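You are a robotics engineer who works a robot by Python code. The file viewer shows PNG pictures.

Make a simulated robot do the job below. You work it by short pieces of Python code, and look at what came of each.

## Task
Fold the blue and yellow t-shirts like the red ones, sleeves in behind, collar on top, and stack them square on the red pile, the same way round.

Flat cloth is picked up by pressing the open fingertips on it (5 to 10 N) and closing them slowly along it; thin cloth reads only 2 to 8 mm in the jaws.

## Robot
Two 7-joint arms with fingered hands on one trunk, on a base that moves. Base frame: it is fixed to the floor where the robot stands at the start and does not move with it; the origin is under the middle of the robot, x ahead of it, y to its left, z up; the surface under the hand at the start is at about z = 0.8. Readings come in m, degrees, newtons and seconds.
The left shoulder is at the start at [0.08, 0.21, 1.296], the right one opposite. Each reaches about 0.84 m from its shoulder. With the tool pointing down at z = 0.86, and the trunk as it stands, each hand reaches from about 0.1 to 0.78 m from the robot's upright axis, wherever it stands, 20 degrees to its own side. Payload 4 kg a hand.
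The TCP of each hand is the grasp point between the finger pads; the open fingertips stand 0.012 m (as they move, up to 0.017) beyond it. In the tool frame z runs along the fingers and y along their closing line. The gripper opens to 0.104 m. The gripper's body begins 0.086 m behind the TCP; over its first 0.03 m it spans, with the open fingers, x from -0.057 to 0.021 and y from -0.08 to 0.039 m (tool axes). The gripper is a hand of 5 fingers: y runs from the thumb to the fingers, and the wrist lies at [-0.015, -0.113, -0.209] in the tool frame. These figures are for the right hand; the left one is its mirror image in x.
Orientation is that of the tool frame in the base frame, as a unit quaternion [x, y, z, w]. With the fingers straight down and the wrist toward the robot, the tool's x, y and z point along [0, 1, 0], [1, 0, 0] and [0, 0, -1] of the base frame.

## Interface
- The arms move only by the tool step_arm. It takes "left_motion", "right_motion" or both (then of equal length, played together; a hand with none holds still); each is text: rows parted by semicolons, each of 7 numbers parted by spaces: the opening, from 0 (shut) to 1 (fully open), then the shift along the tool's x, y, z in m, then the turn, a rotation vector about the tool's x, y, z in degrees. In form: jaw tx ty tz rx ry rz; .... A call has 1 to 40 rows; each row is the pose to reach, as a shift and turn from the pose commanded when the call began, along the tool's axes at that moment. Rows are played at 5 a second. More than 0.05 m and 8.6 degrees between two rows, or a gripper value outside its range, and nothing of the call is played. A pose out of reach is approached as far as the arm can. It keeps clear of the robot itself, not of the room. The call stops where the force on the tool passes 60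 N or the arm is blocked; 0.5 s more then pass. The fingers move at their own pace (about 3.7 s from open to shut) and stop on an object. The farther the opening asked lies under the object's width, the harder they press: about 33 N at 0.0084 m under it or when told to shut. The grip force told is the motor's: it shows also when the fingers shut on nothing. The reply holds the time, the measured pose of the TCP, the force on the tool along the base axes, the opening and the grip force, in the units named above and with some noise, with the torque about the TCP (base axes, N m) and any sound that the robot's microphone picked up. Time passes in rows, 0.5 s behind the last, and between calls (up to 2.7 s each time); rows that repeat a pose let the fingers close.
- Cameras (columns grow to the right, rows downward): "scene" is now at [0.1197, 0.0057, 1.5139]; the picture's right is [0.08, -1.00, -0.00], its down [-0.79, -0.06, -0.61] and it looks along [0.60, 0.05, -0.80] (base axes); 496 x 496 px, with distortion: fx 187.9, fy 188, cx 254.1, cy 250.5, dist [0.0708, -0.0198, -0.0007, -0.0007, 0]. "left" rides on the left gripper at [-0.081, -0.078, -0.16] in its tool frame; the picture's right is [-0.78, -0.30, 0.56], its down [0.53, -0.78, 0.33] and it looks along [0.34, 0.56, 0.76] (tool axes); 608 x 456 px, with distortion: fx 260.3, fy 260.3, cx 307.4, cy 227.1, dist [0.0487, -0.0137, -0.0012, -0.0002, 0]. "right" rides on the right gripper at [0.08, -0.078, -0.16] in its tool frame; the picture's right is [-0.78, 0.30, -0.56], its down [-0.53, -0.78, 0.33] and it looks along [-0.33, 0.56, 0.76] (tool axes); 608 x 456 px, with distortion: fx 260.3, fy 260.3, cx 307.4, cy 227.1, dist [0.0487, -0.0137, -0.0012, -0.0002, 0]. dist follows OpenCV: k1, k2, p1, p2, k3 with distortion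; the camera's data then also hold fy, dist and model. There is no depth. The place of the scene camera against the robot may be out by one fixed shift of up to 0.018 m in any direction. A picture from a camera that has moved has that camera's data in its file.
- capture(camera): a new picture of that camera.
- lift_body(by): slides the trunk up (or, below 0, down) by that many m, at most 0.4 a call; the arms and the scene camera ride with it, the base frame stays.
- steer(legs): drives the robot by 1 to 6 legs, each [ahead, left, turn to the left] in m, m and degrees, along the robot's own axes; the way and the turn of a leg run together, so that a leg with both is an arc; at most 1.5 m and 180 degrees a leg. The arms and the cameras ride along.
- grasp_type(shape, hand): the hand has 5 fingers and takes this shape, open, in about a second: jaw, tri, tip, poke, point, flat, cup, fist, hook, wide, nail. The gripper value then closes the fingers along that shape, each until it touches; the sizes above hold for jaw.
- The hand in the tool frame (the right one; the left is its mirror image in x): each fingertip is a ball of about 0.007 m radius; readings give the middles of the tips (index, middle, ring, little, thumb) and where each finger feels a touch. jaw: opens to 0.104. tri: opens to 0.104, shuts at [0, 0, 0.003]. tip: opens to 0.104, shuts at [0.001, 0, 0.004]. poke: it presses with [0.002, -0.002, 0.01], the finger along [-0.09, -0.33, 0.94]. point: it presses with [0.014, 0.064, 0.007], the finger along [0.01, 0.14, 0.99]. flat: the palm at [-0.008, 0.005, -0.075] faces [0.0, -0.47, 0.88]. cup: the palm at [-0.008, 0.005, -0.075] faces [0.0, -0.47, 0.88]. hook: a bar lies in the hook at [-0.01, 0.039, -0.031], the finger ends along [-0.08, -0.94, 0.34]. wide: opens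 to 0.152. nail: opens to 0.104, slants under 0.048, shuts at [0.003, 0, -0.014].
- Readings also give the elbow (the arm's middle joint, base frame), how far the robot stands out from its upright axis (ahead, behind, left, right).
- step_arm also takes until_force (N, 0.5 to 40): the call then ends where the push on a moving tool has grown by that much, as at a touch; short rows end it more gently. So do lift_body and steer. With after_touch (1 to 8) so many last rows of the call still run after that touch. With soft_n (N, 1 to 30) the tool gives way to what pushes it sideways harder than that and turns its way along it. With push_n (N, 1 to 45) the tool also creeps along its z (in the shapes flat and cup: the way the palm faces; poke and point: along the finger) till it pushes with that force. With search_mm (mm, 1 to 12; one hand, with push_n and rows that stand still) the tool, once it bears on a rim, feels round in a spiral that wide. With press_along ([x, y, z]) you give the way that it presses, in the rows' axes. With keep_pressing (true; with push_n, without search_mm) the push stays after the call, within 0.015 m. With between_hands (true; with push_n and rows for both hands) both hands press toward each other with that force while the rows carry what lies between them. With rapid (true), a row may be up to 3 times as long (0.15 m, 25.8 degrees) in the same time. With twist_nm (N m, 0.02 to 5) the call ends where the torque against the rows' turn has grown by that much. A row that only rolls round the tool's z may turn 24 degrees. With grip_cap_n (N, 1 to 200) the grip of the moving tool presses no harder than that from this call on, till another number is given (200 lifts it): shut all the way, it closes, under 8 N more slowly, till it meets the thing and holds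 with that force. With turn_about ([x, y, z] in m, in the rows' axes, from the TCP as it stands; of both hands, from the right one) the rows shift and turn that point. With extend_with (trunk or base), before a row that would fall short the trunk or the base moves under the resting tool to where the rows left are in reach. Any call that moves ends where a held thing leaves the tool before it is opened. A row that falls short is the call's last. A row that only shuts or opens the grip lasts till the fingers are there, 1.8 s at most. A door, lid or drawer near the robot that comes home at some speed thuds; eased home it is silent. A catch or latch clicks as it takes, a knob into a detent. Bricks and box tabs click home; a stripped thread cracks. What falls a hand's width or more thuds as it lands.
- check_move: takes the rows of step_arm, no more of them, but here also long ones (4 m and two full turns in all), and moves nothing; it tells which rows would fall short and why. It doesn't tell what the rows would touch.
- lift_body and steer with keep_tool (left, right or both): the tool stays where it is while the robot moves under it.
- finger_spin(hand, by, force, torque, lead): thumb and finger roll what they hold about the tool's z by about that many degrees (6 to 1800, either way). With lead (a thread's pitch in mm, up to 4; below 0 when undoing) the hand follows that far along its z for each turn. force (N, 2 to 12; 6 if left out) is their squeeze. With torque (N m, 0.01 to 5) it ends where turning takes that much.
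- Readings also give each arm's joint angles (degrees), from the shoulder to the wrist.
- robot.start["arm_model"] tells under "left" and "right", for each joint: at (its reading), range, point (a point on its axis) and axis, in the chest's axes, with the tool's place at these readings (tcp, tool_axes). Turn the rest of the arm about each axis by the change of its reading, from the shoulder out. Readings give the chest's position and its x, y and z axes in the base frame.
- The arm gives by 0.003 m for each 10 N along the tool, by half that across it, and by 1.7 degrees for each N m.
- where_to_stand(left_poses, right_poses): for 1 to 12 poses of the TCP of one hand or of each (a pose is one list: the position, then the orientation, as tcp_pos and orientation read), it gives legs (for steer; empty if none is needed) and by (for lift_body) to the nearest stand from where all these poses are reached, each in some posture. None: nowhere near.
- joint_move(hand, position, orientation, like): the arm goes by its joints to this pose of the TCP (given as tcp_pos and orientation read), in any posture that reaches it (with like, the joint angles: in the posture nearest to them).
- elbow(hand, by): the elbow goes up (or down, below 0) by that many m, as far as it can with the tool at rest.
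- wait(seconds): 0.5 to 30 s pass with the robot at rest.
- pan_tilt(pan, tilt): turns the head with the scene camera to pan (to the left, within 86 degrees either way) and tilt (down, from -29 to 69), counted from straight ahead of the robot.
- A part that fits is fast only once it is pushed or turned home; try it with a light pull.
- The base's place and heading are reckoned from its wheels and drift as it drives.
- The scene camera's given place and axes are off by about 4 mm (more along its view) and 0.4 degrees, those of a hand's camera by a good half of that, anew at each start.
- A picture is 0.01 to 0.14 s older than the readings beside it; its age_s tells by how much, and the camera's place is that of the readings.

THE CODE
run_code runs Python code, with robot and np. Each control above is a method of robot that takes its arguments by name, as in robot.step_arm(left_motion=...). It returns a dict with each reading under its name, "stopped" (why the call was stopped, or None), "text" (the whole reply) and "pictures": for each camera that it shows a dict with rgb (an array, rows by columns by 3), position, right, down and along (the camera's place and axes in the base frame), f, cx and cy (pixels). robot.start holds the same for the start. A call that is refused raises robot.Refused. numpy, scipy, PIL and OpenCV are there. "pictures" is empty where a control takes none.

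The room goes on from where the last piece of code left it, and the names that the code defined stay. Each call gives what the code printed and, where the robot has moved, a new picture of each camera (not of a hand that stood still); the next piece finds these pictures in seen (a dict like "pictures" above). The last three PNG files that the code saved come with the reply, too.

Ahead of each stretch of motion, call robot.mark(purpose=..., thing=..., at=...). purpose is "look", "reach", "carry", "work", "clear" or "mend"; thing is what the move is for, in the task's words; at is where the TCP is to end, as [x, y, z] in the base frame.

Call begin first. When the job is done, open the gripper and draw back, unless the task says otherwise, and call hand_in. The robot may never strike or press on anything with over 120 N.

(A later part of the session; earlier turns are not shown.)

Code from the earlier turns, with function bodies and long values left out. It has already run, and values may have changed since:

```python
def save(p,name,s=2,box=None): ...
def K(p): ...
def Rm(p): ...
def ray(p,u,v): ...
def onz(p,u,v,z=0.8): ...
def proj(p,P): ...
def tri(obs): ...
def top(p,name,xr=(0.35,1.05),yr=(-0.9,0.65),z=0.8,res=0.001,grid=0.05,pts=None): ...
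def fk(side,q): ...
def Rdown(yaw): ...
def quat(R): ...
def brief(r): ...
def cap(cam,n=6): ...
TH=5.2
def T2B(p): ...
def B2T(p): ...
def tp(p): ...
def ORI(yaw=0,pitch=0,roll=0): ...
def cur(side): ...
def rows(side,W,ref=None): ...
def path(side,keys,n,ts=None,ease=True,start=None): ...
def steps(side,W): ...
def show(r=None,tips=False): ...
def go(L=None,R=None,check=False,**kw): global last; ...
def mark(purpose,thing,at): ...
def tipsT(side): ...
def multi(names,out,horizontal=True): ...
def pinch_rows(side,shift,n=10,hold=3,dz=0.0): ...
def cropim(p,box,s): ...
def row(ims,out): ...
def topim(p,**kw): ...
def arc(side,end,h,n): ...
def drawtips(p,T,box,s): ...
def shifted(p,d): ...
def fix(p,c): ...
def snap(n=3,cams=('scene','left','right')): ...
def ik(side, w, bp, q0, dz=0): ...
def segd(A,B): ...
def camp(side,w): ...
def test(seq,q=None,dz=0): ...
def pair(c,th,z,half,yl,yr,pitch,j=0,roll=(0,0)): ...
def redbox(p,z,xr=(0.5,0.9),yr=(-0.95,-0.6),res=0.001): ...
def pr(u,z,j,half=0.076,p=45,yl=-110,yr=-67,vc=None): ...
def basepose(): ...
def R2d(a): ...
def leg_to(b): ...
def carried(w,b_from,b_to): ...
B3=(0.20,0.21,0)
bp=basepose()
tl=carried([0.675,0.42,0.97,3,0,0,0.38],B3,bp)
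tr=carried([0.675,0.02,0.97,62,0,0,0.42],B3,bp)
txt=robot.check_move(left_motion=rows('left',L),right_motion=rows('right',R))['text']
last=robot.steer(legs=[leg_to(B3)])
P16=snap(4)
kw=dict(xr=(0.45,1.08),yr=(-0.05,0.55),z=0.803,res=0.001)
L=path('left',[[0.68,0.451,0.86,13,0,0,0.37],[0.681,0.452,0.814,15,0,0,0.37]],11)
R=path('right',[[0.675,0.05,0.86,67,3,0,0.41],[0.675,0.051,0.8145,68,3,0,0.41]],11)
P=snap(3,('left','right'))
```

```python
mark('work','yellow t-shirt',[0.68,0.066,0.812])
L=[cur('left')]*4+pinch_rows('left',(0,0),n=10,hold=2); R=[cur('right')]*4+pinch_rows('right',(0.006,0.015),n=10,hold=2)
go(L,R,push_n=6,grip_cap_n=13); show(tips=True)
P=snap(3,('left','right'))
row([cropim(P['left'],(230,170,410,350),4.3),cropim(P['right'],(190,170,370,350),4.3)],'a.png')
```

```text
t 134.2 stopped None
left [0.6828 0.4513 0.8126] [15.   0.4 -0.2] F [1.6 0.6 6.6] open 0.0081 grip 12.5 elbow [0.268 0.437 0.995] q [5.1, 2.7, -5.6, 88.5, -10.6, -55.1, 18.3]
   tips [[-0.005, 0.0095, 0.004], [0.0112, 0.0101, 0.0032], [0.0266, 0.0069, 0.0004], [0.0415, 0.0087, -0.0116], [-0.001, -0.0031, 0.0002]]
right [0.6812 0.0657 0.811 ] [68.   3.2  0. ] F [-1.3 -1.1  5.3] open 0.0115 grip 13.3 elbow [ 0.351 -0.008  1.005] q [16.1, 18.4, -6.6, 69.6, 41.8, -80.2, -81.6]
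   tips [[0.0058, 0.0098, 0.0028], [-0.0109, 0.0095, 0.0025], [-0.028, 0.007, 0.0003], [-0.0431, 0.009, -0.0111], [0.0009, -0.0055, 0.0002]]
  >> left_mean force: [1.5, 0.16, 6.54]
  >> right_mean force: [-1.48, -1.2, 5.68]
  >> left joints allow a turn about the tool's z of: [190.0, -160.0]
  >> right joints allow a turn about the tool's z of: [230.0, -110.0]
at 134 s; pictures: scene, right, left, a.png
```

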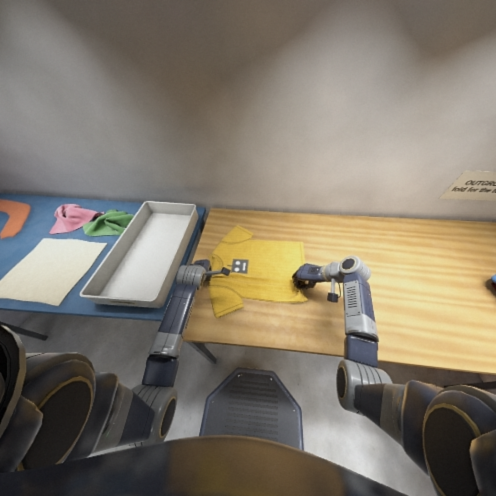

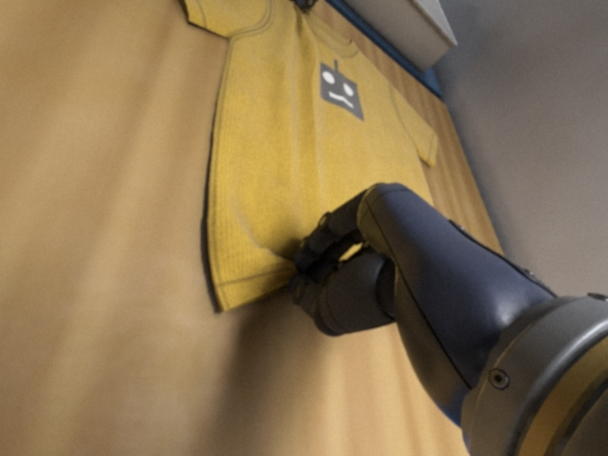

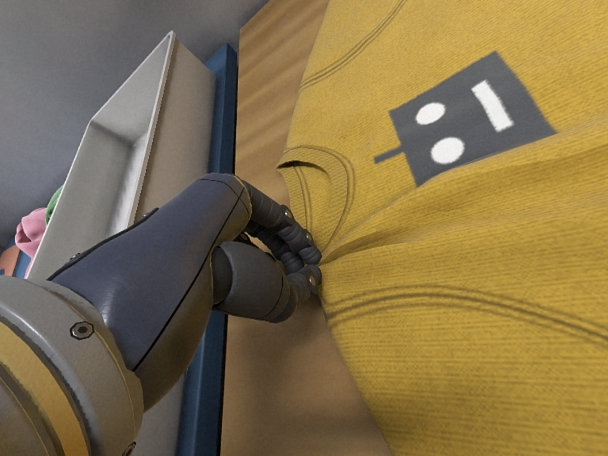

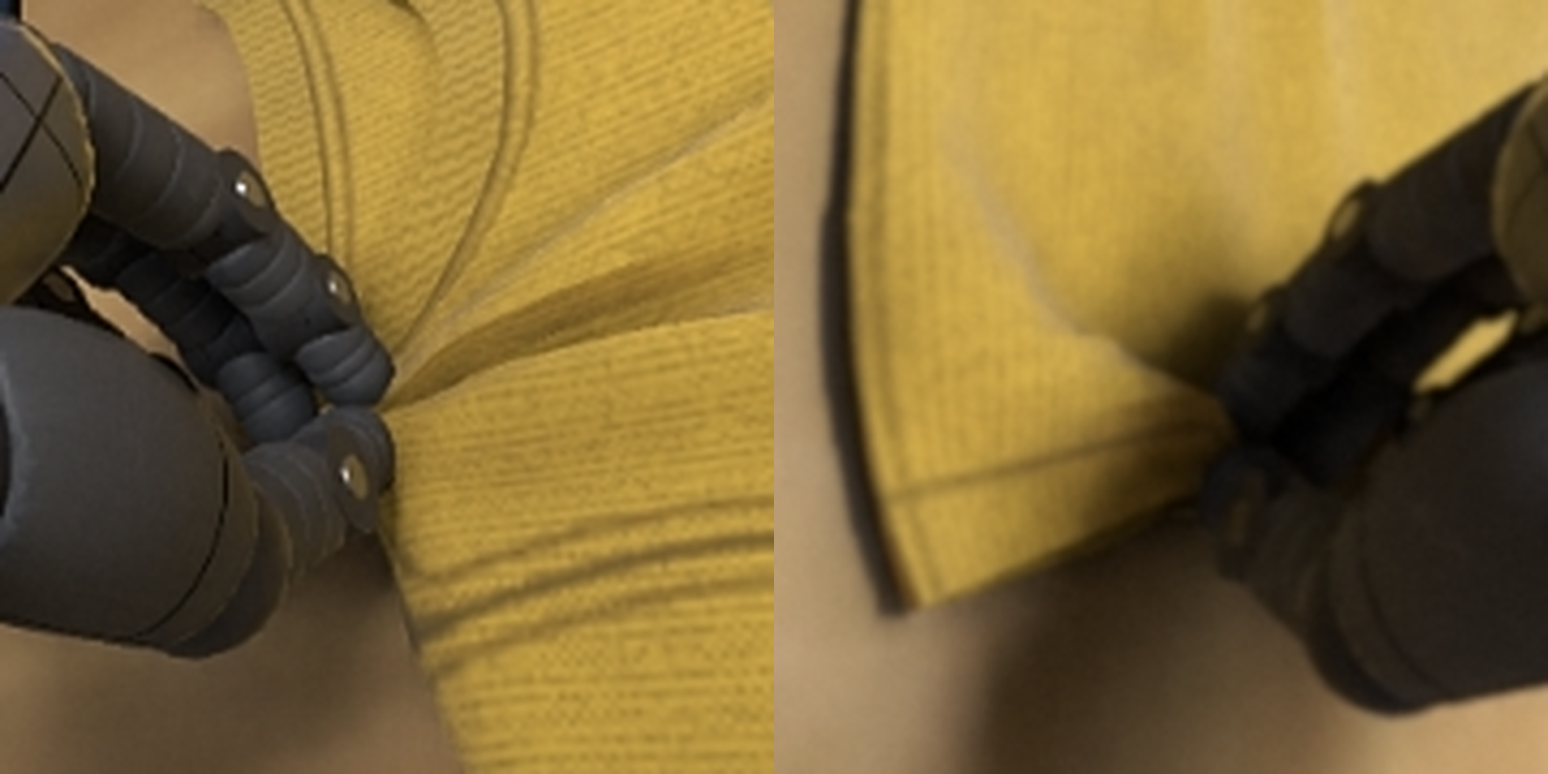

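```python
L=path('left',[[0.682,0.448,0.93,10,8,0,0]],9); R=path('right',[[0.681,0.060,0.935,66,18,0,0]],9)
mark('work','yellow t-shirt',[0.68,0.04,1.17]); go(L,R); show()
P=snap(3)
row([cropim(P['scene'],(180,200,360,340),5),cropim(P['right'],(100,50,420,400),2)],'a.png')
```

```text
t 135.4 stopped stopped in row 4 (left hand): the held thing left the tool; the commanded pose is now the measured one
left [0.6811 0.45   0.8551] [13.1  3.  -0.1] F [ 1.   0.1 -3.3] open 0.0 grip 7.9 elbow [0.261 0.436 0.995] q [5.1, 1.4, -5.5, 97.0, -9.3, -59.3, 14.8]
right [0.6809 0.0635 0.8575] [67.2  9.  -0.1] F [-1.8  0.3 -2. ] open 0.0067 grip 13.2 elbow [ 0.347 -0.007  1.004] q [18.1, 17.7, -4.4, 76.9, 46.5, -86.1, -80.1]
  >> left joints allow a turn about the tool's z of: [200.0, -170.0]
  >> right joints allow a turn about the tool's z of: [260.0, -120.0]
  >> stopped in row 4 (left hand): the held thing left the tool; the commanded pose is now the measured one
at 136 s; pictures: scene, right, left, a.png
```

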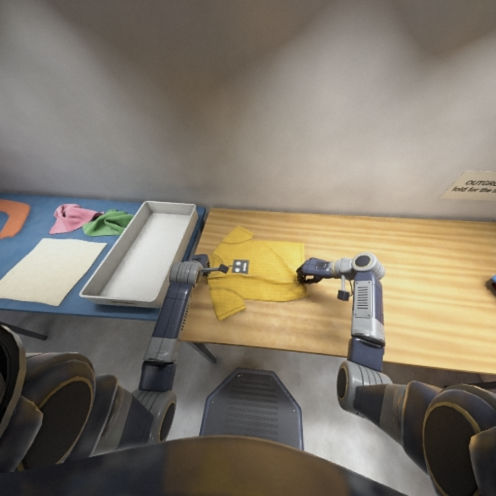

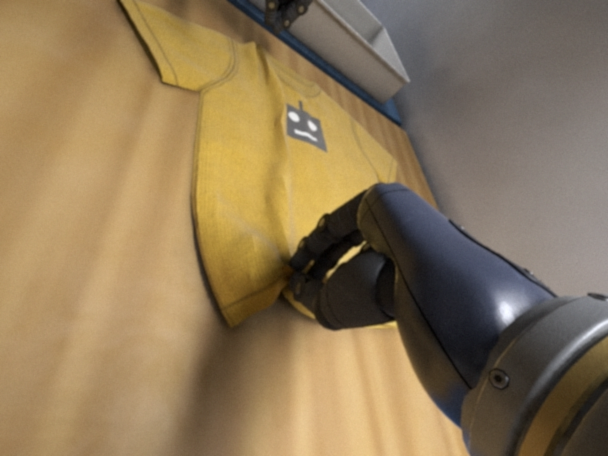

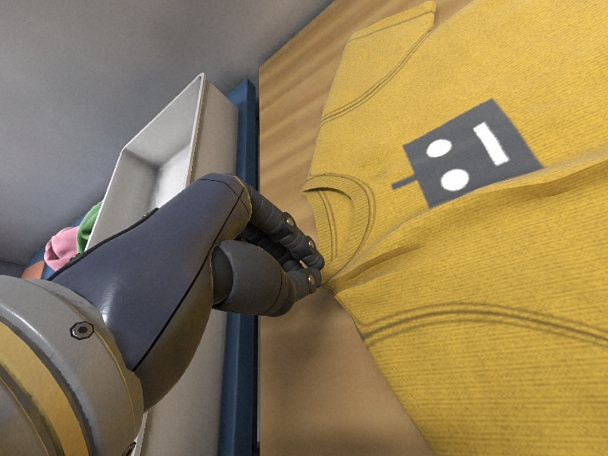

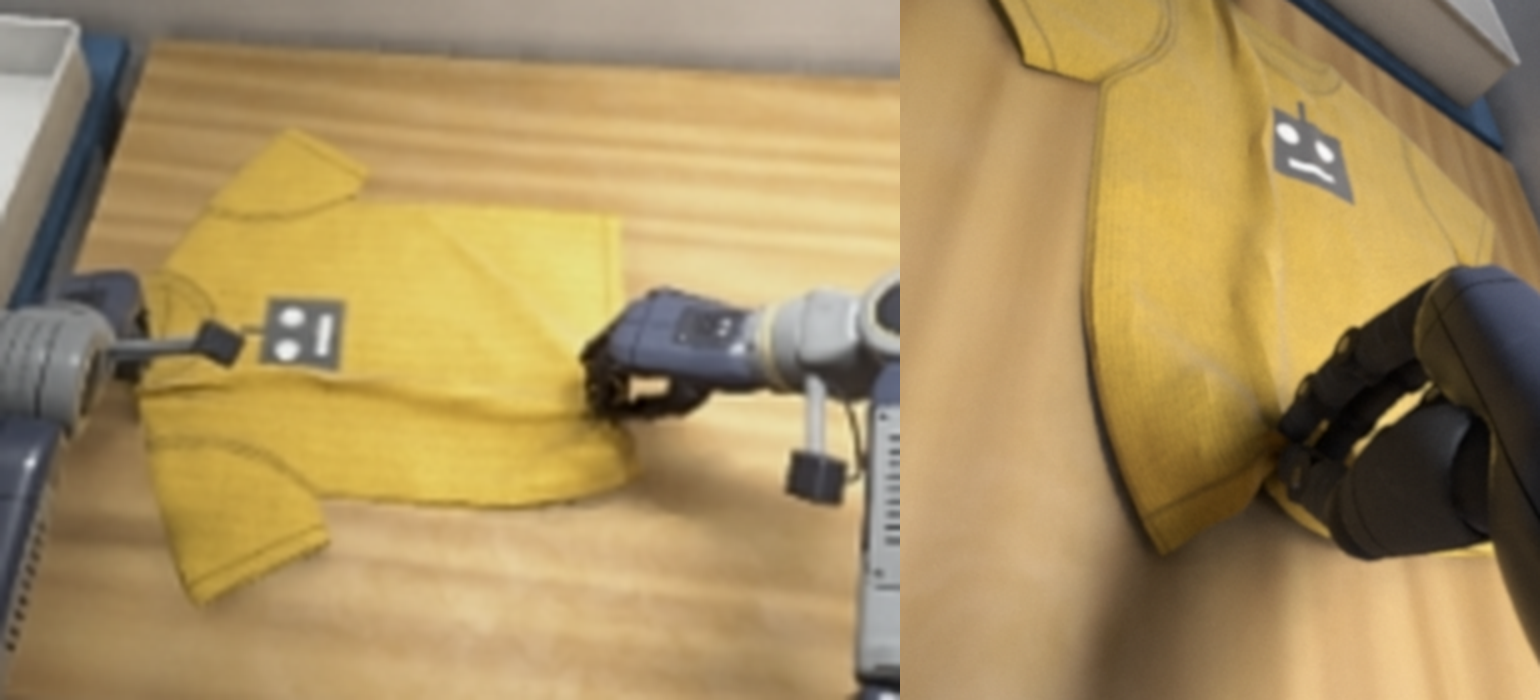

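```python
P17=snap(4)
row([topim(P17['left'],xr=(0.58,0.86),yr=(0.3,0.52),z=0.804,res=0.00035),topim(P17['right'],xr=(0.58,0.86),yr=(0.3,0.52),z=0.804,res=0.00035),cropim(P17['left'],(290,180,450,380),4)],'a.png')
print('bin far-right rim',tri([(P17['left'],203,73),(P17['scene'],196,205),(P17['right'],410,80)]))
b=tri([(P17['left'],203,73),(P17['scene'],196,205),(P17['right'],410,80)])[0]
print('near-right rim',onz(P17['scene'],160,303,b[2]))
```

```text
bin far-right rim (array([1.05479605, 0.59421819, 0.88354504]), [array([ 0.9, -1.4]), array([-0.7,  0.5]), array([0.9, 0.1])])
near-right rim [0.54060036 0.56994308 0.88354504]
at 136 s; pictures: a.png
```

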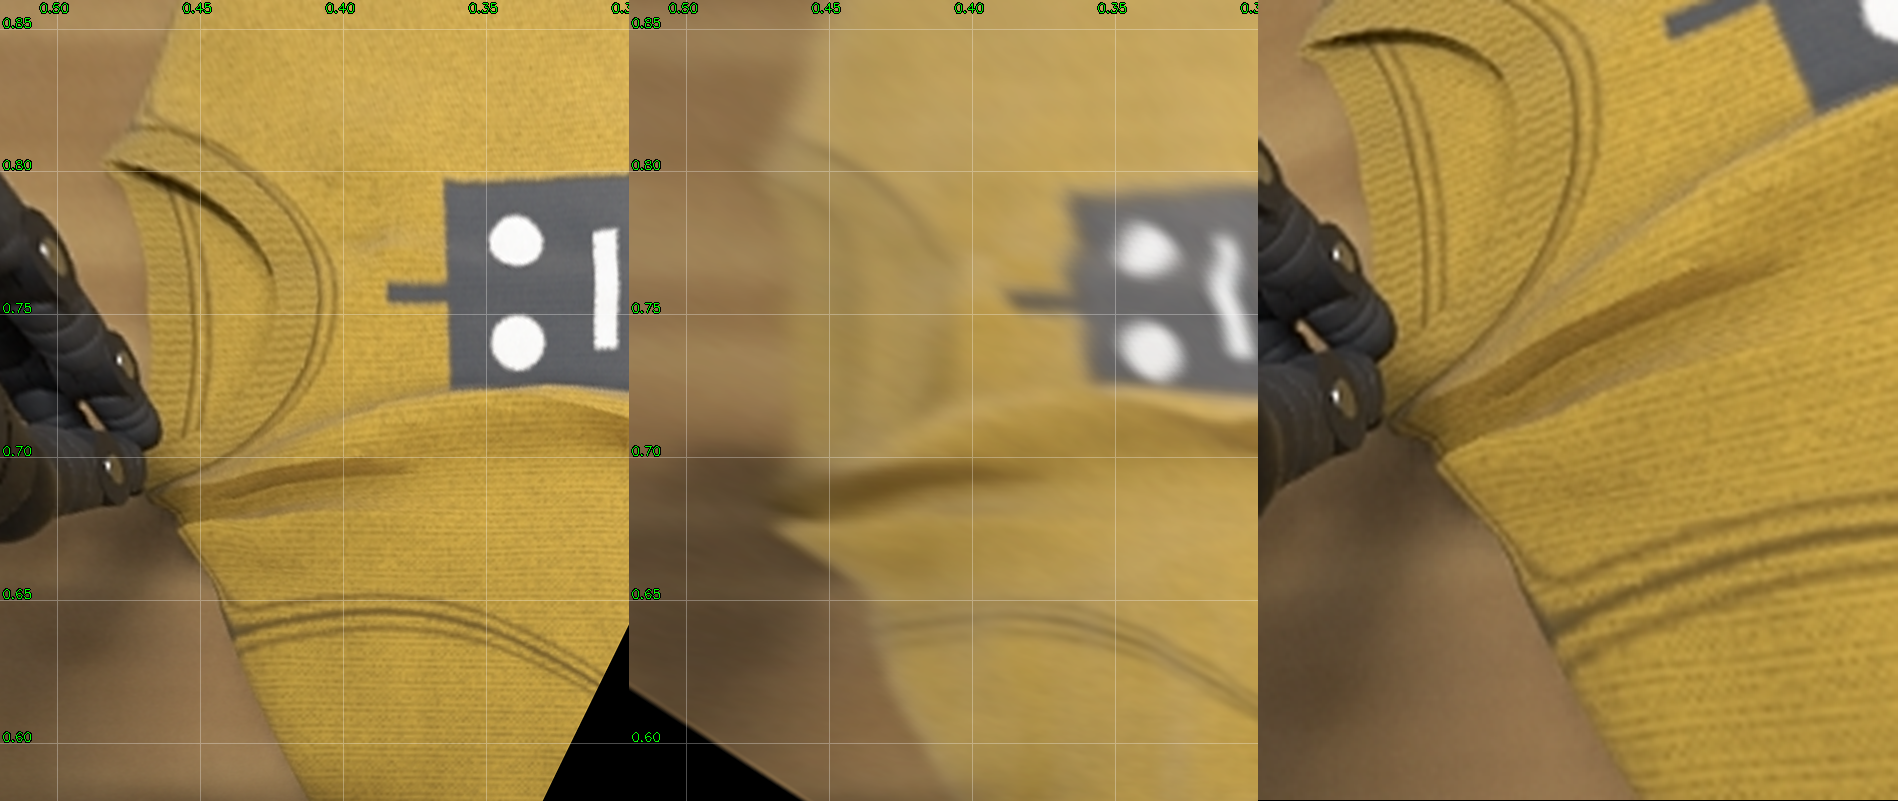

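```python
L=path('left',[[0.676,0.44,0.85,-40,3,0,0.41],[0.672,0.435,0.8148,-66,3,0,0.41]],14,ts=[0.6,1]); print(steps('left',L))
mark('mend','yellow t-shirt',L[-1]); go(L); show()
P=snap(3,('left',))
a=topim(P['left'],xr=(0.6,0.76),yr=(0.35,0.51),z=0.804,res=0.00025,pts=tipsT('left'))
L=[cur('left')]*4+pinch_rows('left',(0.006,-0.015),n=10,hold=2)
go(L,push_n=6,grip_cap_n=14); show(tips=True)
P=snap(3,('left',))
row([a,cropim(P['left'],(230,170,410,350),3.5)],'a.png')
```

```text
(np.float64(0.007460247307334658), np.float64(7.573973148563715))
t 139.4 stopped None
left [0.6726 0.435  0.8151] [-66.2   3.    0.1] F [0.1 0.7 0.7] open 0.0437 grip 0.0 elbow [0.348 0.461 1.006] q [18.4, 19.0, -0.9, 69.7, 40.3, -85.3, -86.6]
right [0.6809 0.0635 0.8576] [67.1  8.8 -0. ] F [-1.8  0.1 -1.8] open 0.0052 grip 13.2 elbow [ 0.347 -0.007  1.004] q [18.1, 17.7, -4.4, 77.0, 46.4, -86.2, -80.0]
  >> left joints allow a turn about the tool's z of: [110.0, -240.0]
t 143.2 stopped None
left [0.6788 0.4206 0.8115] [-66.    3.2   0.1] F [-0.6  1.7  6.1] open 0.0122 grip 14.8 elbow [0.35  0.459 1.006] q [16.5, 19.4, -1.5, 68.4, 40.6, -82.9, -85.2]
   tips [[-0.0056, 0.0115, 0.0036], [0.0118, 0.0117, 0.0011], [0.0277, 0.0086, 0.0005], [0.0432, 0.0101, -0.0119], [-0.0008, -0.0047, -0.0001]]
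right [0.6805 0.0634 0.8579] [67.2  8.8 -0.1] F [-0.8 -0.1 -1.2] open 0.0052 grip 12.2 elbow [ 0.347 -0.008  1.004] q [18.1, 17.8, -4.4, 76.9, 46.4, -86.2, -80.0]
   tips [[0.0057, 0.0099, 0.004], [-0.0106, 0.0081, 0.0026], [-0.0282, 0.0042, 0.0001], [-0.0422, 0.0059, -0.0126], [0.0012, -0.003, 0.0013]]
  >> left_mean force: [-1.09, 1.31, 6.31]
  >> right_mean force: [-0.88, -0.16, -1.23]
  >> left joints allow a turn about the tool's z of: [110.0, -240.0]
at 143 s; pictures: scene, left, a.png
```

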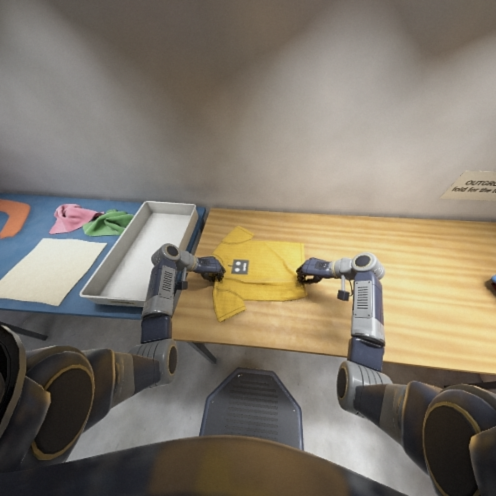

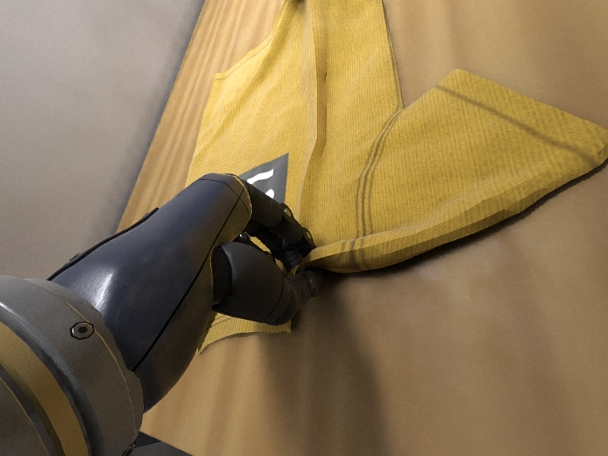

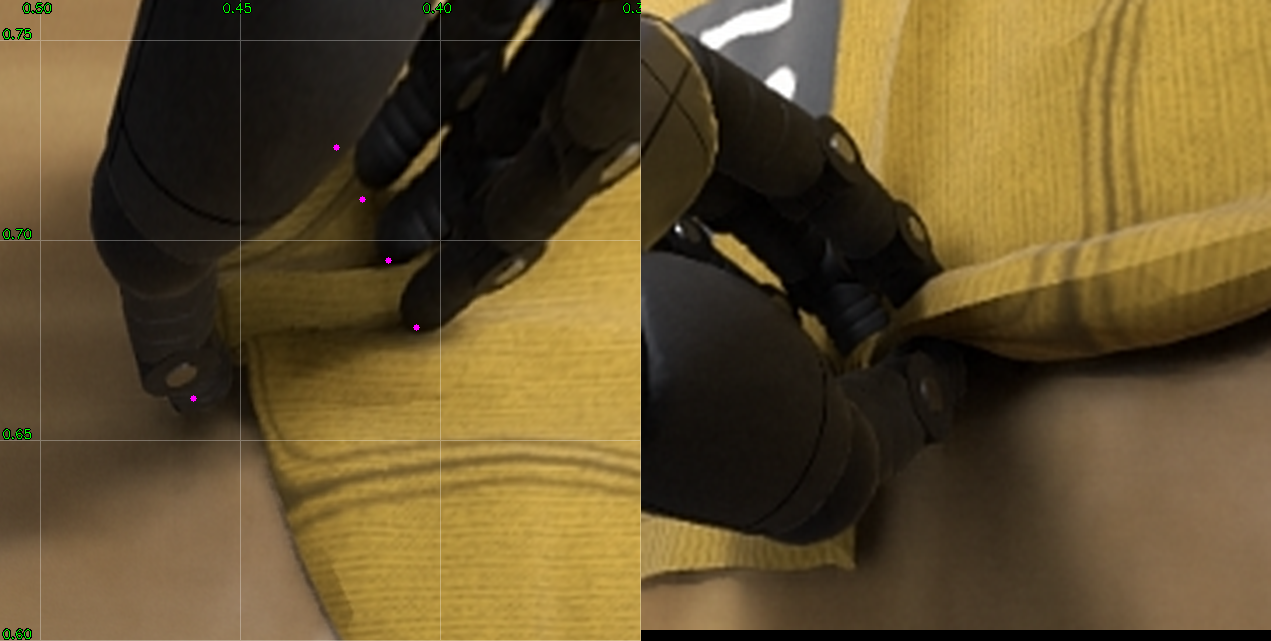

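```python
def two(u,vc,z,sep=0.359,p=30,yaw=62,roll=0,j=0): return [u,vc+sep/2,z,-yaw,p,roll,j],[u,vc-sep/2,z,yaw,p,-roll,j]
k1=two(0.68,0.237,0.885,0.357,12,65); k2=two(0.68,0.222,0.98,0.360,22,63)
L=path('left',[k1[0],k2[0]],12,ts=[0.45,1]); R=path('right',[k1[1],k2[1]],12,ts=[0.45,1])
mark('work','yellow t-shirt',[0.68,0.02,1.17]); go(L,R); show()
P=snap(3)
row([cropim(P['scene'],(170,190,370,350),4.5),cropim(P['right'],(60,0,420,400),1.8)],'a.png')
```

```text
t 146.3 stopped None
left [0.6791 0.401  0.9772] [-63.   21.7  -0. ] F [ 2.4 -0.2 -3.3] open 0.0056 grip 13.9 elbow [0.355 0.461 1.008] q [18.0, 20.4, 4.5, 90.0, 57.7, -97.4, -70.8]
right [0.6801 0.0415 0.9798] [63.1 21.9  0.1] F [-0.5 -0.5 -3.2] open 0.0048 grip 13.1 elbow [ 0.359 -0.017  1.008] q [22.7, 20.6, 1.9, 90.2, 59.1, -98.3, -70.8]
  >> left joints allow a turn about the tool's z of: [140.0, -150.0]
  >> right joints allow a turn about the tool's z of: [150.0, -140.0]
at 147 s; pictures: scene, right, left, a.png
```

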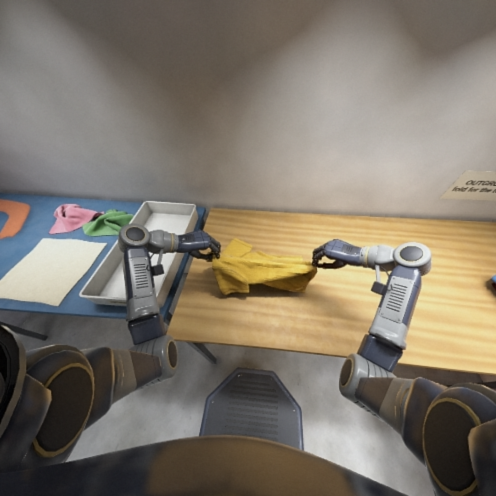

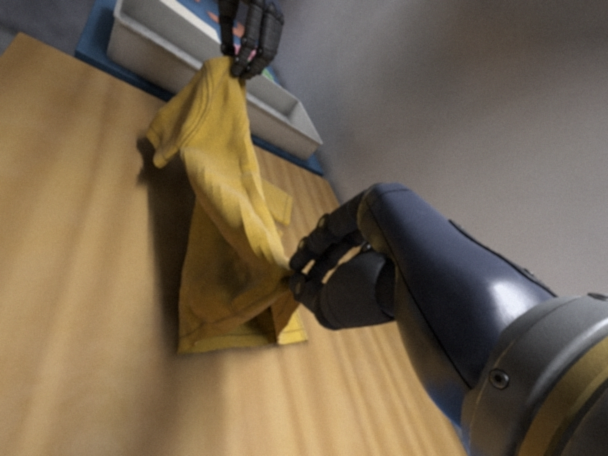

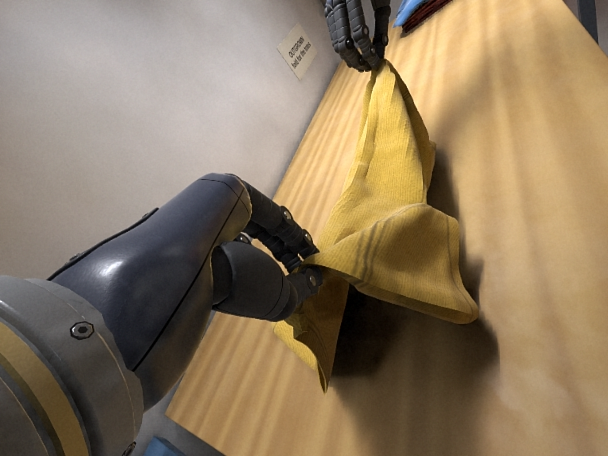

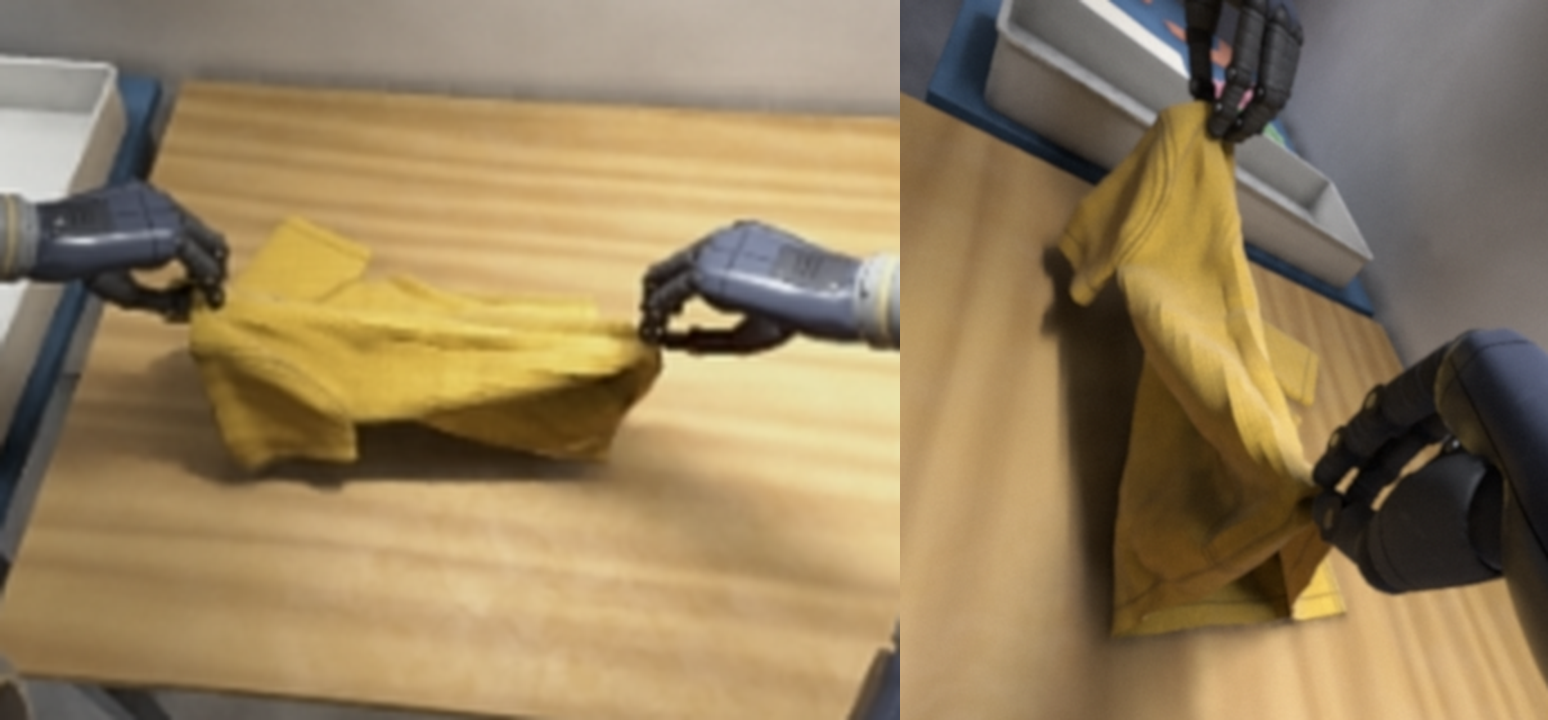

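```python
k1=two(0.685,0.205,1.08,0.361,30,58); k2=two(0.69,0.19,1.168,0.361,36,52)
L=path('left',[k1[0],k2[0]],12); R=path('right',[k1[1],k2[1]],12)
txt=robot.check_move(left_motion=rows('left',L),right_motion=rows('right',R))['text']; print(txt.split('\n')[0])
if 'every row is in reach' in txt:
    mark('work','yellow t-shirt',R[-1]); go(L,R); show()
    P18=snap(3)
    row([cropim(P18['scene'],(150,150,390,350),4)],'a.png')
```

```text
every row is in reach
t 151.0 stopped None
left [0.6908 0.3716 1.1678] [-51.9  36.   -0.4] F [ 2.  -1.5 -4.8] open 0.0056 grip 14.1 elbow [0.409 0.469 1.03 ] q [14.3, 31.5, 8.1, 108.6, 64.3, -96.0, -39.5]
right [0.6902 0.0096 1.1678] [51.8 35.9  0.1] F [-1.2 -1.4 -2.7] open 0.0048 grip 13.3 elbow [ 0.42  -0.047  1.038] q [25.5, 34.9, 9.8, 103.0, 70.5, -102.9, -44.3]
  >> left joints allow a turn about the tool's z of: [170.0, -100.0]
  >> right joints allow a turn about the tool's z of: [90.0, -150.0]
at 151 s; pictures: scene, right, left, a.png
```

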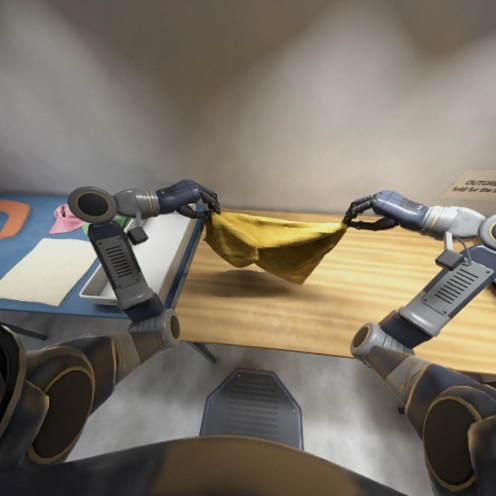

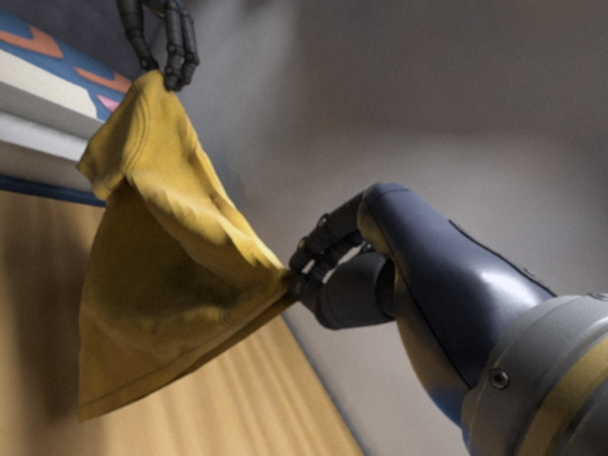

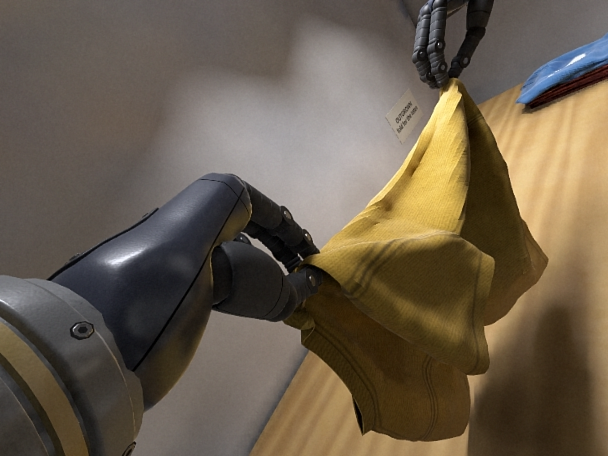

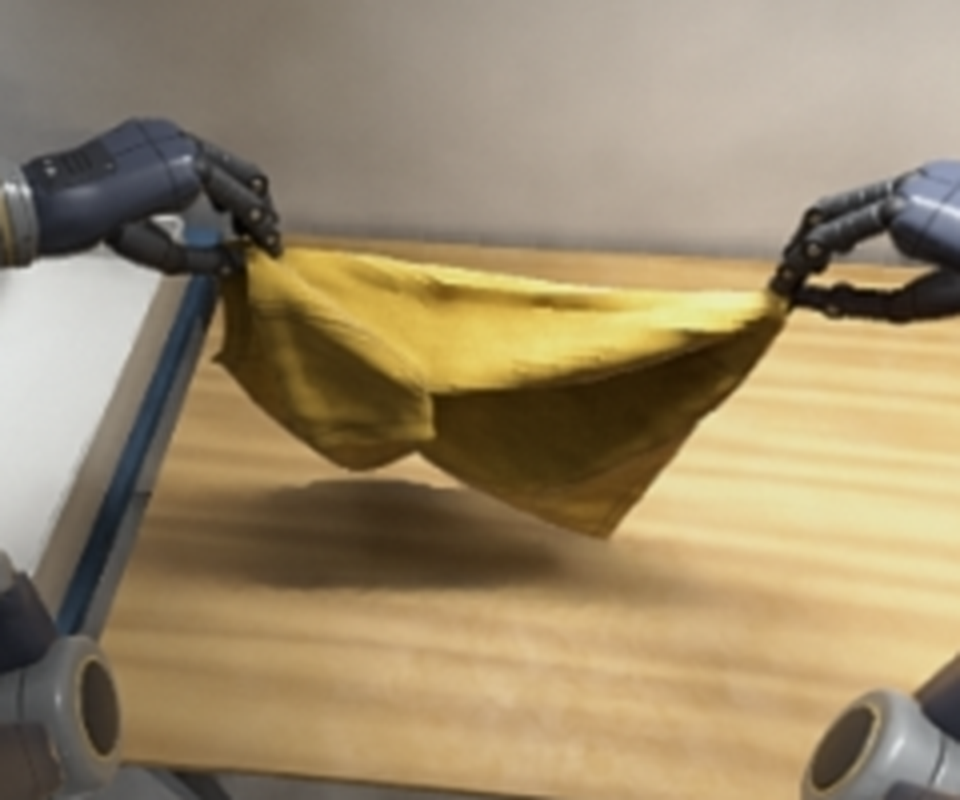

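```python
Sq,Lq,Rq=P18['scene'],P18['left'],P18['right']
print('hem bottom',tri([(Rq,80,421),(Lq,547,263),(Sq,302,284)]))
print('near armpit',tri([(Rq,127,178),(Sq,257,248)]))
print('near cuff tip',tri([(Rq,77,165),(Lq,487,372)]))
print('near cuff under',tri([(Rq,102,199),(Lq,494,260),(Sq,258,259)]))
print('far collar tip',tri([(Lq,363,433),(Sq,204,240)]))
row([cropim(Lq,(270,180,560,456),3),cropim(Rq,(50,50,330,440),2.12)],'a.png')
```

```text
hem bottom (array([0.6655853 , 0.07596011, 0.86170761]), [array([ 3. , -0.8]), array([ 0.5, -0.6]), array([-0.4,  0.5])])
near armpit (array([0.66021287, 0.24894036, 1.07106923]), [array([ 2. , -0.4]), array([-0. ,  0.7])])
near cuff tip (array([0.63916399, 0.33997838, 1.01586544]), [array([ 0.6, -0. ]), array([0.9, 0.4])])
near cuff under (array([0.64366844, 0.24240882, 1.03915922]), [array([-0.3, -1.1]), array([-2. ,  0.9]), array([0.5, 0.4])])
far collar tip (array([0.70087056, 0.42568582, 1.04349778]), [array([-0.8, -0.7]), array([-0. ,  0.2])])
at 151 s; pictures: a.png
```

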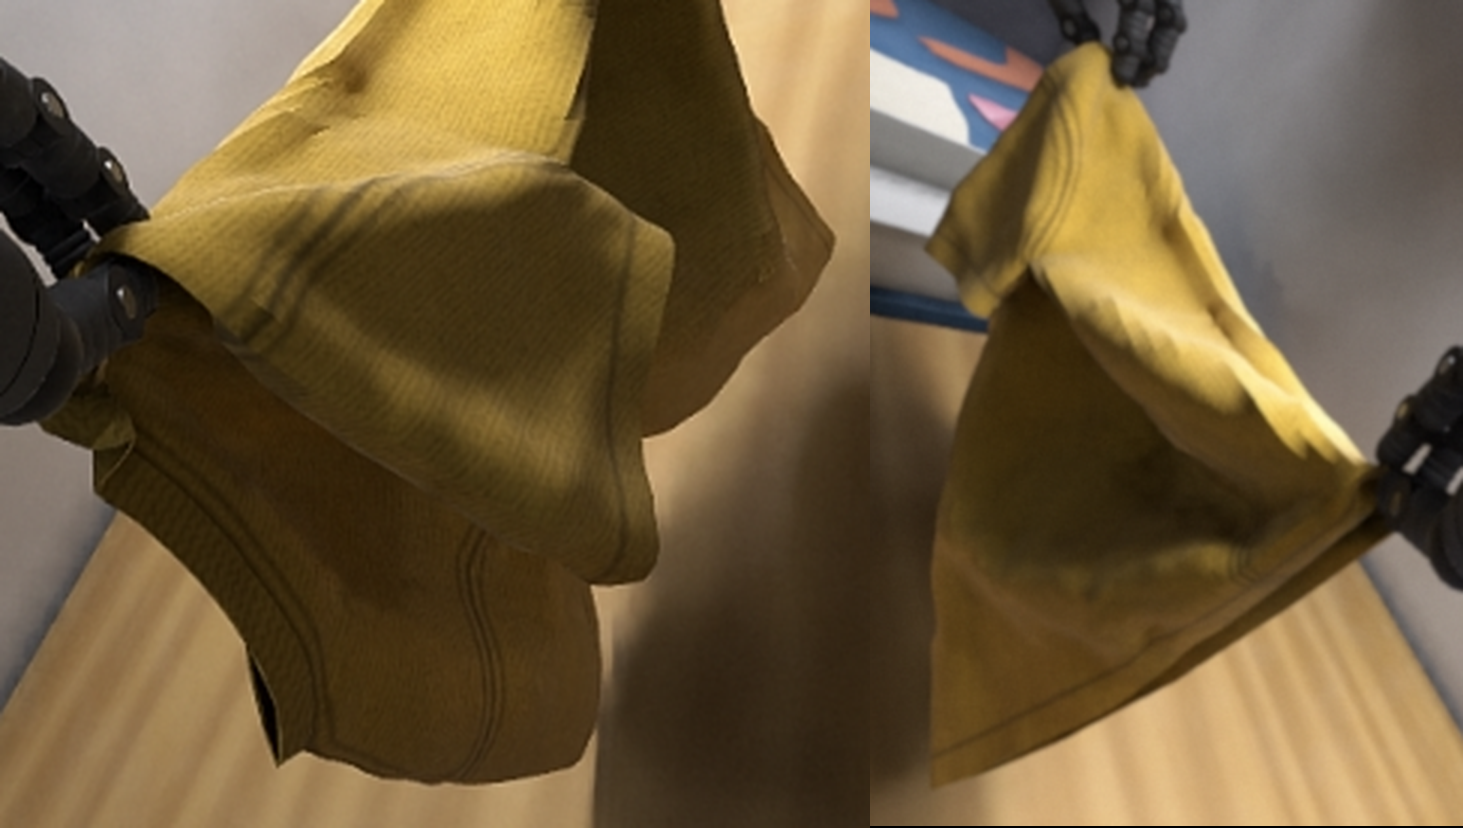

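```python
def onu(p,uu,vv,u0):
    d=ray(p,uu,vv); o=p['position']; return o+d*(u0-o[0])/d[0]
def onv(p,uu,vv,v0):
    d=ray(p,uu,vv); o=p['position']; return o+d*(v0-o[1])/d[1]
print(Lq['position'],Rq['position'],Sq['position'])
for uv in [(425,441),(462,434),(470,405),(486,325),(432,400),(434,360)]:
    print('L',uv,[onu(Lq,*uv,u0).round(3) for u0 in (0.66,0.68,0.70)])
for uv in [(240,267),(228,262),(253,263),(275,273)]:
    print('S',uv,[onu(Sq,*uv,u0).round(3) for u0 in (0.66,0.68,0.70)])
for uv in [(103,215),(88,262),(80,300)]:
    print('R',uv,[onu(Rq,*uv,u0).round(3) for u0 in (0.66,0.68,0.70)])
row([topim(Sq,xr=(0.5,1.0),yr=(-0.1,0.55),z=0.801,res=0.001)],'a.png')
```

```text
[0.53071613 0.44716902 1.24773948] [ 0.52950004 -0.06291588  1.25183342] [0.31608152 0.22618199 1.5140976 ]
L (425, 441) [array([0.66 , 0.407, 1.033]), array([0.68 , 0.401, 1.   ]), array([0.7  , 0.395, 0.966])]
L (462, 434) [array([0.66 , 0.382, 0.991]), array([0.68 , 0.372, 0.951]), array([0.7  , 0.362, 0.911])]
L (470, 405) [array([0.66 , 0.359, 0.988]), array([0.68 , 0.345, 0.948]), array([0.7  , 0.331, 0.908])]
L (486, 325) [array([0.66 , 0.283, 0.992]), array([0.68 , 0.257, 0.952]), array([0.7  , 0.232, 0.912])]
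L (432, 400) [array([0.66 , 0.382, 1.038]), array([0.68 , 0.372, 1.006]), array([0.7  , 0.362, 0.973])]
L (434, 360) [array([0.66 , 0.357, 1.05 ]), array([0.68 , 0.344, 1.019]), array([0.7  , 0.33 , 0.989])]
S (240, 267) [array([0.66 , 0.307, 0.961]), array([0.68 , 0.311, 0.929]), array([0.7  , 0.316, 0.897])]
S (228, 262) [array([0.66 , 0.346, 0.987]), array([0.68 , 0.353, 0.957]), array([0.7  , 0.36 , 0.926])]
S (253, 263) [array([0.66 , 0.261, 0.992]), array([0.68 , 0.263, 0.962]), array([0.7  , 0.265, 0.932])]
S (275, 273) [array([0.66 , 0.184, 0.94 ]), array([0.68 , 0.181, 0.906]), array([0.7  , 0.179, 0.873])]
R (103, 215) [array([0.66 , 0.26 , 1.001]), array([0.68 , 0.309, 0.963]), array([0.7  , 0.359, 0.925])]
R (88, 262) [array([0.66 , 0.232, 0.944]), array([0.68 , 0.277, 0.897]), array([0.7  , 0.323, 0.85 ])]
R (80, 300) [array([0.66 , 0.201, 0.908]), array([0.68 , 0.241, 0.856]), array([0.7  , 0.281, 0.803])]
at 151 s; pictures: a.png
```

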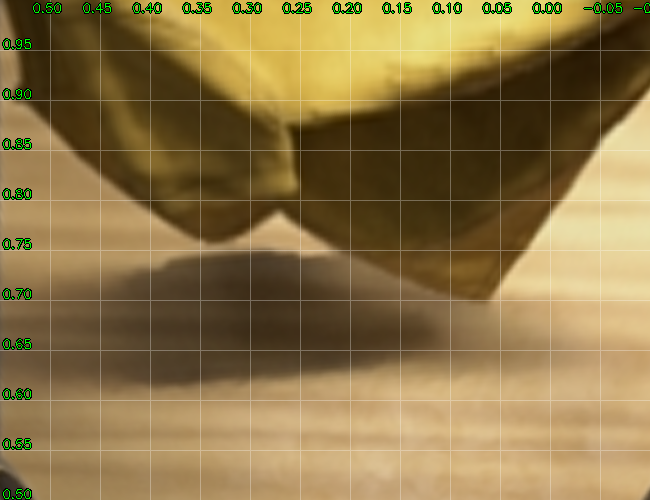

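```python
ks=[two(0.615,0.16,1.155,0.361,36,52),two(0.64,0.145,1.108,0.361,36,50),two(0.77,0.14,1.075,0.361,36,48),two(0.875,0.14,0.962,0.361,36,45)]
ts=[0.2,0.33,0.64,1]
L=path('left',[k[0] for k in ks],28,ts=ts); R=path('right',[k[1] for k in ks],28,ts=ts)
txt=robot.check_move(left_motion=rows('left',L),right_motion=rows('right',R))['text']; print(txt.split('\n')[0],steps('left',L))
if 'every row is in reach' in txt:
    mark('work','yellow t-shirt',R[-1]); go(L,R); show()
    P19=snap(3)
    row([cropim(P19['scene'],(170,170,370,330),4.5),topim(P19['scene'],xr=(0.55,1.05),yr=(-0.15,0.48),z=0.805,res=0.0008)],'a.png')
```

```text
every row is in reach (np.float64(0.022281829269499467), np.float64(0.7885540341105305))
t 157.4 stopped None
left [0.8752 0.3202 0.9631] [-45.2  36.2   0.5] F [ 2.8 -0.5 -4.6] open 0.0056 grip 13.8 elbow [0.433 0.443 1.041] q [2.7, 35.8, 5.1, 55.4, 65.6, -54.4, -76.8]
right [ 0.875  -0.0405  0.9621] [45.2 36.1 -0.2] F [-0.9  0.8 -2. ] open 0.0048 grip 12.8 elbow [ 0.46  -0.072  1.073] q [26.2, 45.9, 0.5, 39.0, 73.6, -70.3, -89.7]
  >> left joints allow a turn about the tool's z of: [60.0, -190.0]
  >> right joints allow a turn about the tool's z of: [190.0, -20.0]
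at 158 s; pictures: scene, right, left, a.png
```

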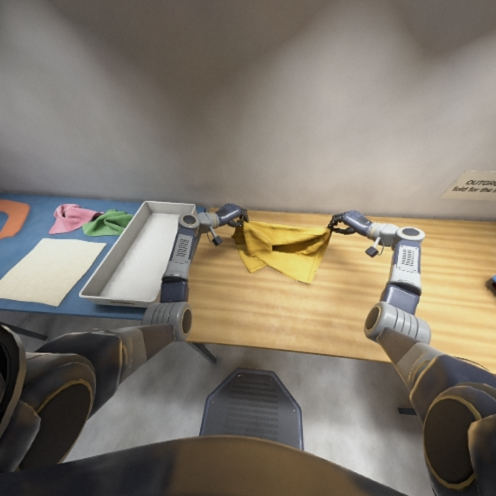

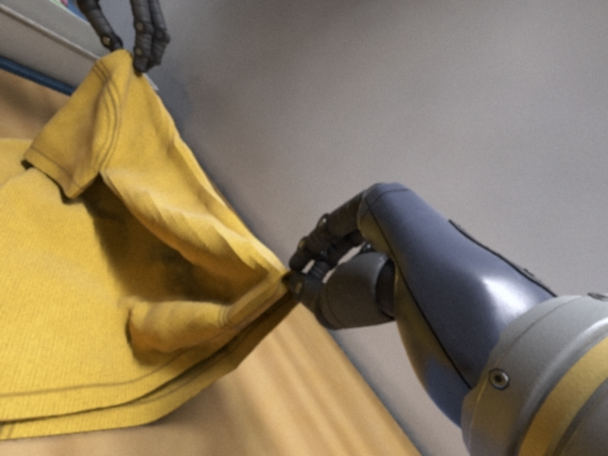

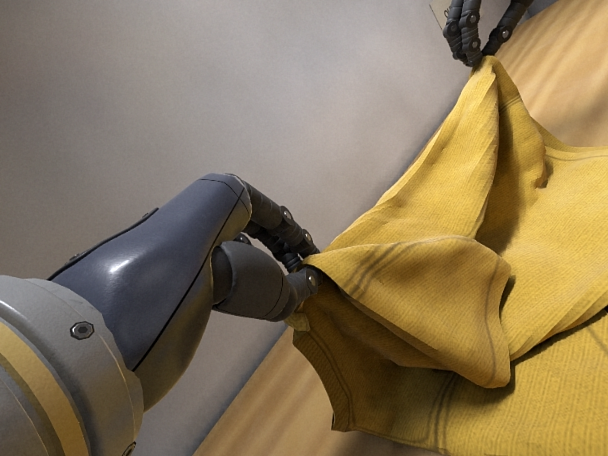

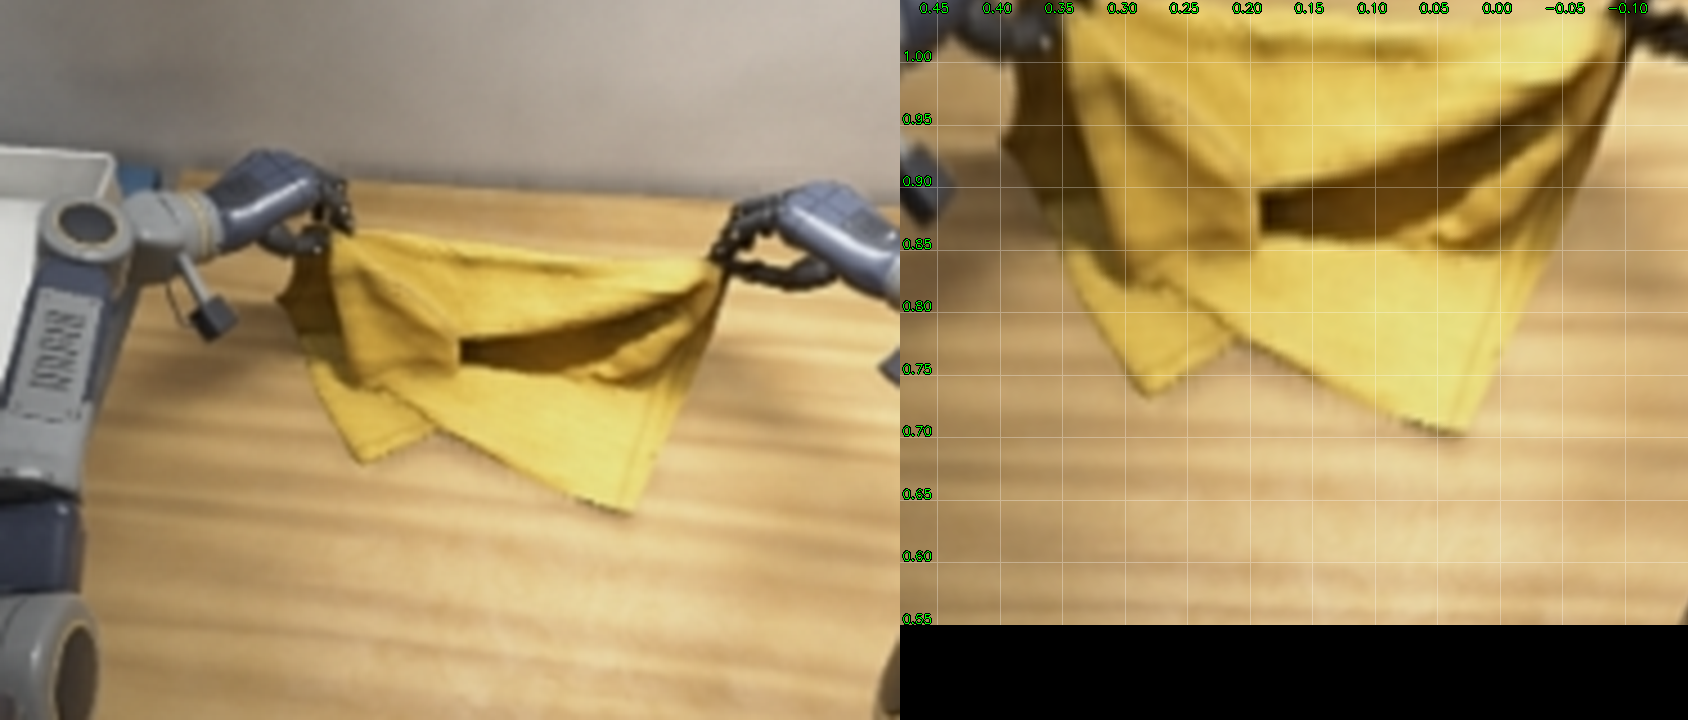

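```python
L=path('left',[[0.805,0.32,0.952,-45,37,0,0],[0.752,0.32,0.905,-45,39,0,0],[0.722,0.32,0.848,-45,40,0,0]],16)
R=path('right',[[0.788,-0.04,0.948,45,37,0,0],[0.73,-0.04,0.90,45,39,0,0],[0.698,-0.04,0.845,45,40,0,0]],16)
txt=robot.check_move(left_motion=rows('left',L),right_motion=rows('right',R))['text']; print(txt.split('\n')[0],steps('left',L))
if 'every row is in reach' in txt:
    mark('work','yellow t-shirt',R[-1]); go(L,R); show()
    P20=snap(4)
    row([cropim(P20['scene'],(190,200,370,330),4.5),topim(P20['scene'],xr=(0.6,1.0),yr=(-0.15,0.45),z=0.812,res=0.0007)],'a.png')
```

```text
every row is in reach (np.float64(0.01711095960860738), np.float64(0.5294723823634391))
t 161.7 stopped None
left [0.7223 0.3201 0.8484] [-44.8  39.8  -0.1] F [ 2.9 -0.2 -3.3] open 0.0056 grip 13.8 elbow [0.284 0.433 0.995] q [2.4, 5.8, 7.7, 69.3, 83.7, -53.6, -99.0]
right [ 0.6979 -0.0389  0.8448] [44.9 39.8 -0.1] F [-0.  -0.3 -2.7] open 0.0048 grip 12.5 elbow [ 0.326 -0.016  1.001] q [35.8, 14.7, 5.5, 58.7, 77.3, -81.5, -105.4]
  >> left joints allow a turn about the tool's z of: [280.0, -40.0]
  >> right joints allow a turn about the tool's z of: [70.0, -90.0]
at 162 s; pictures: scene, right, left, a.png
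```

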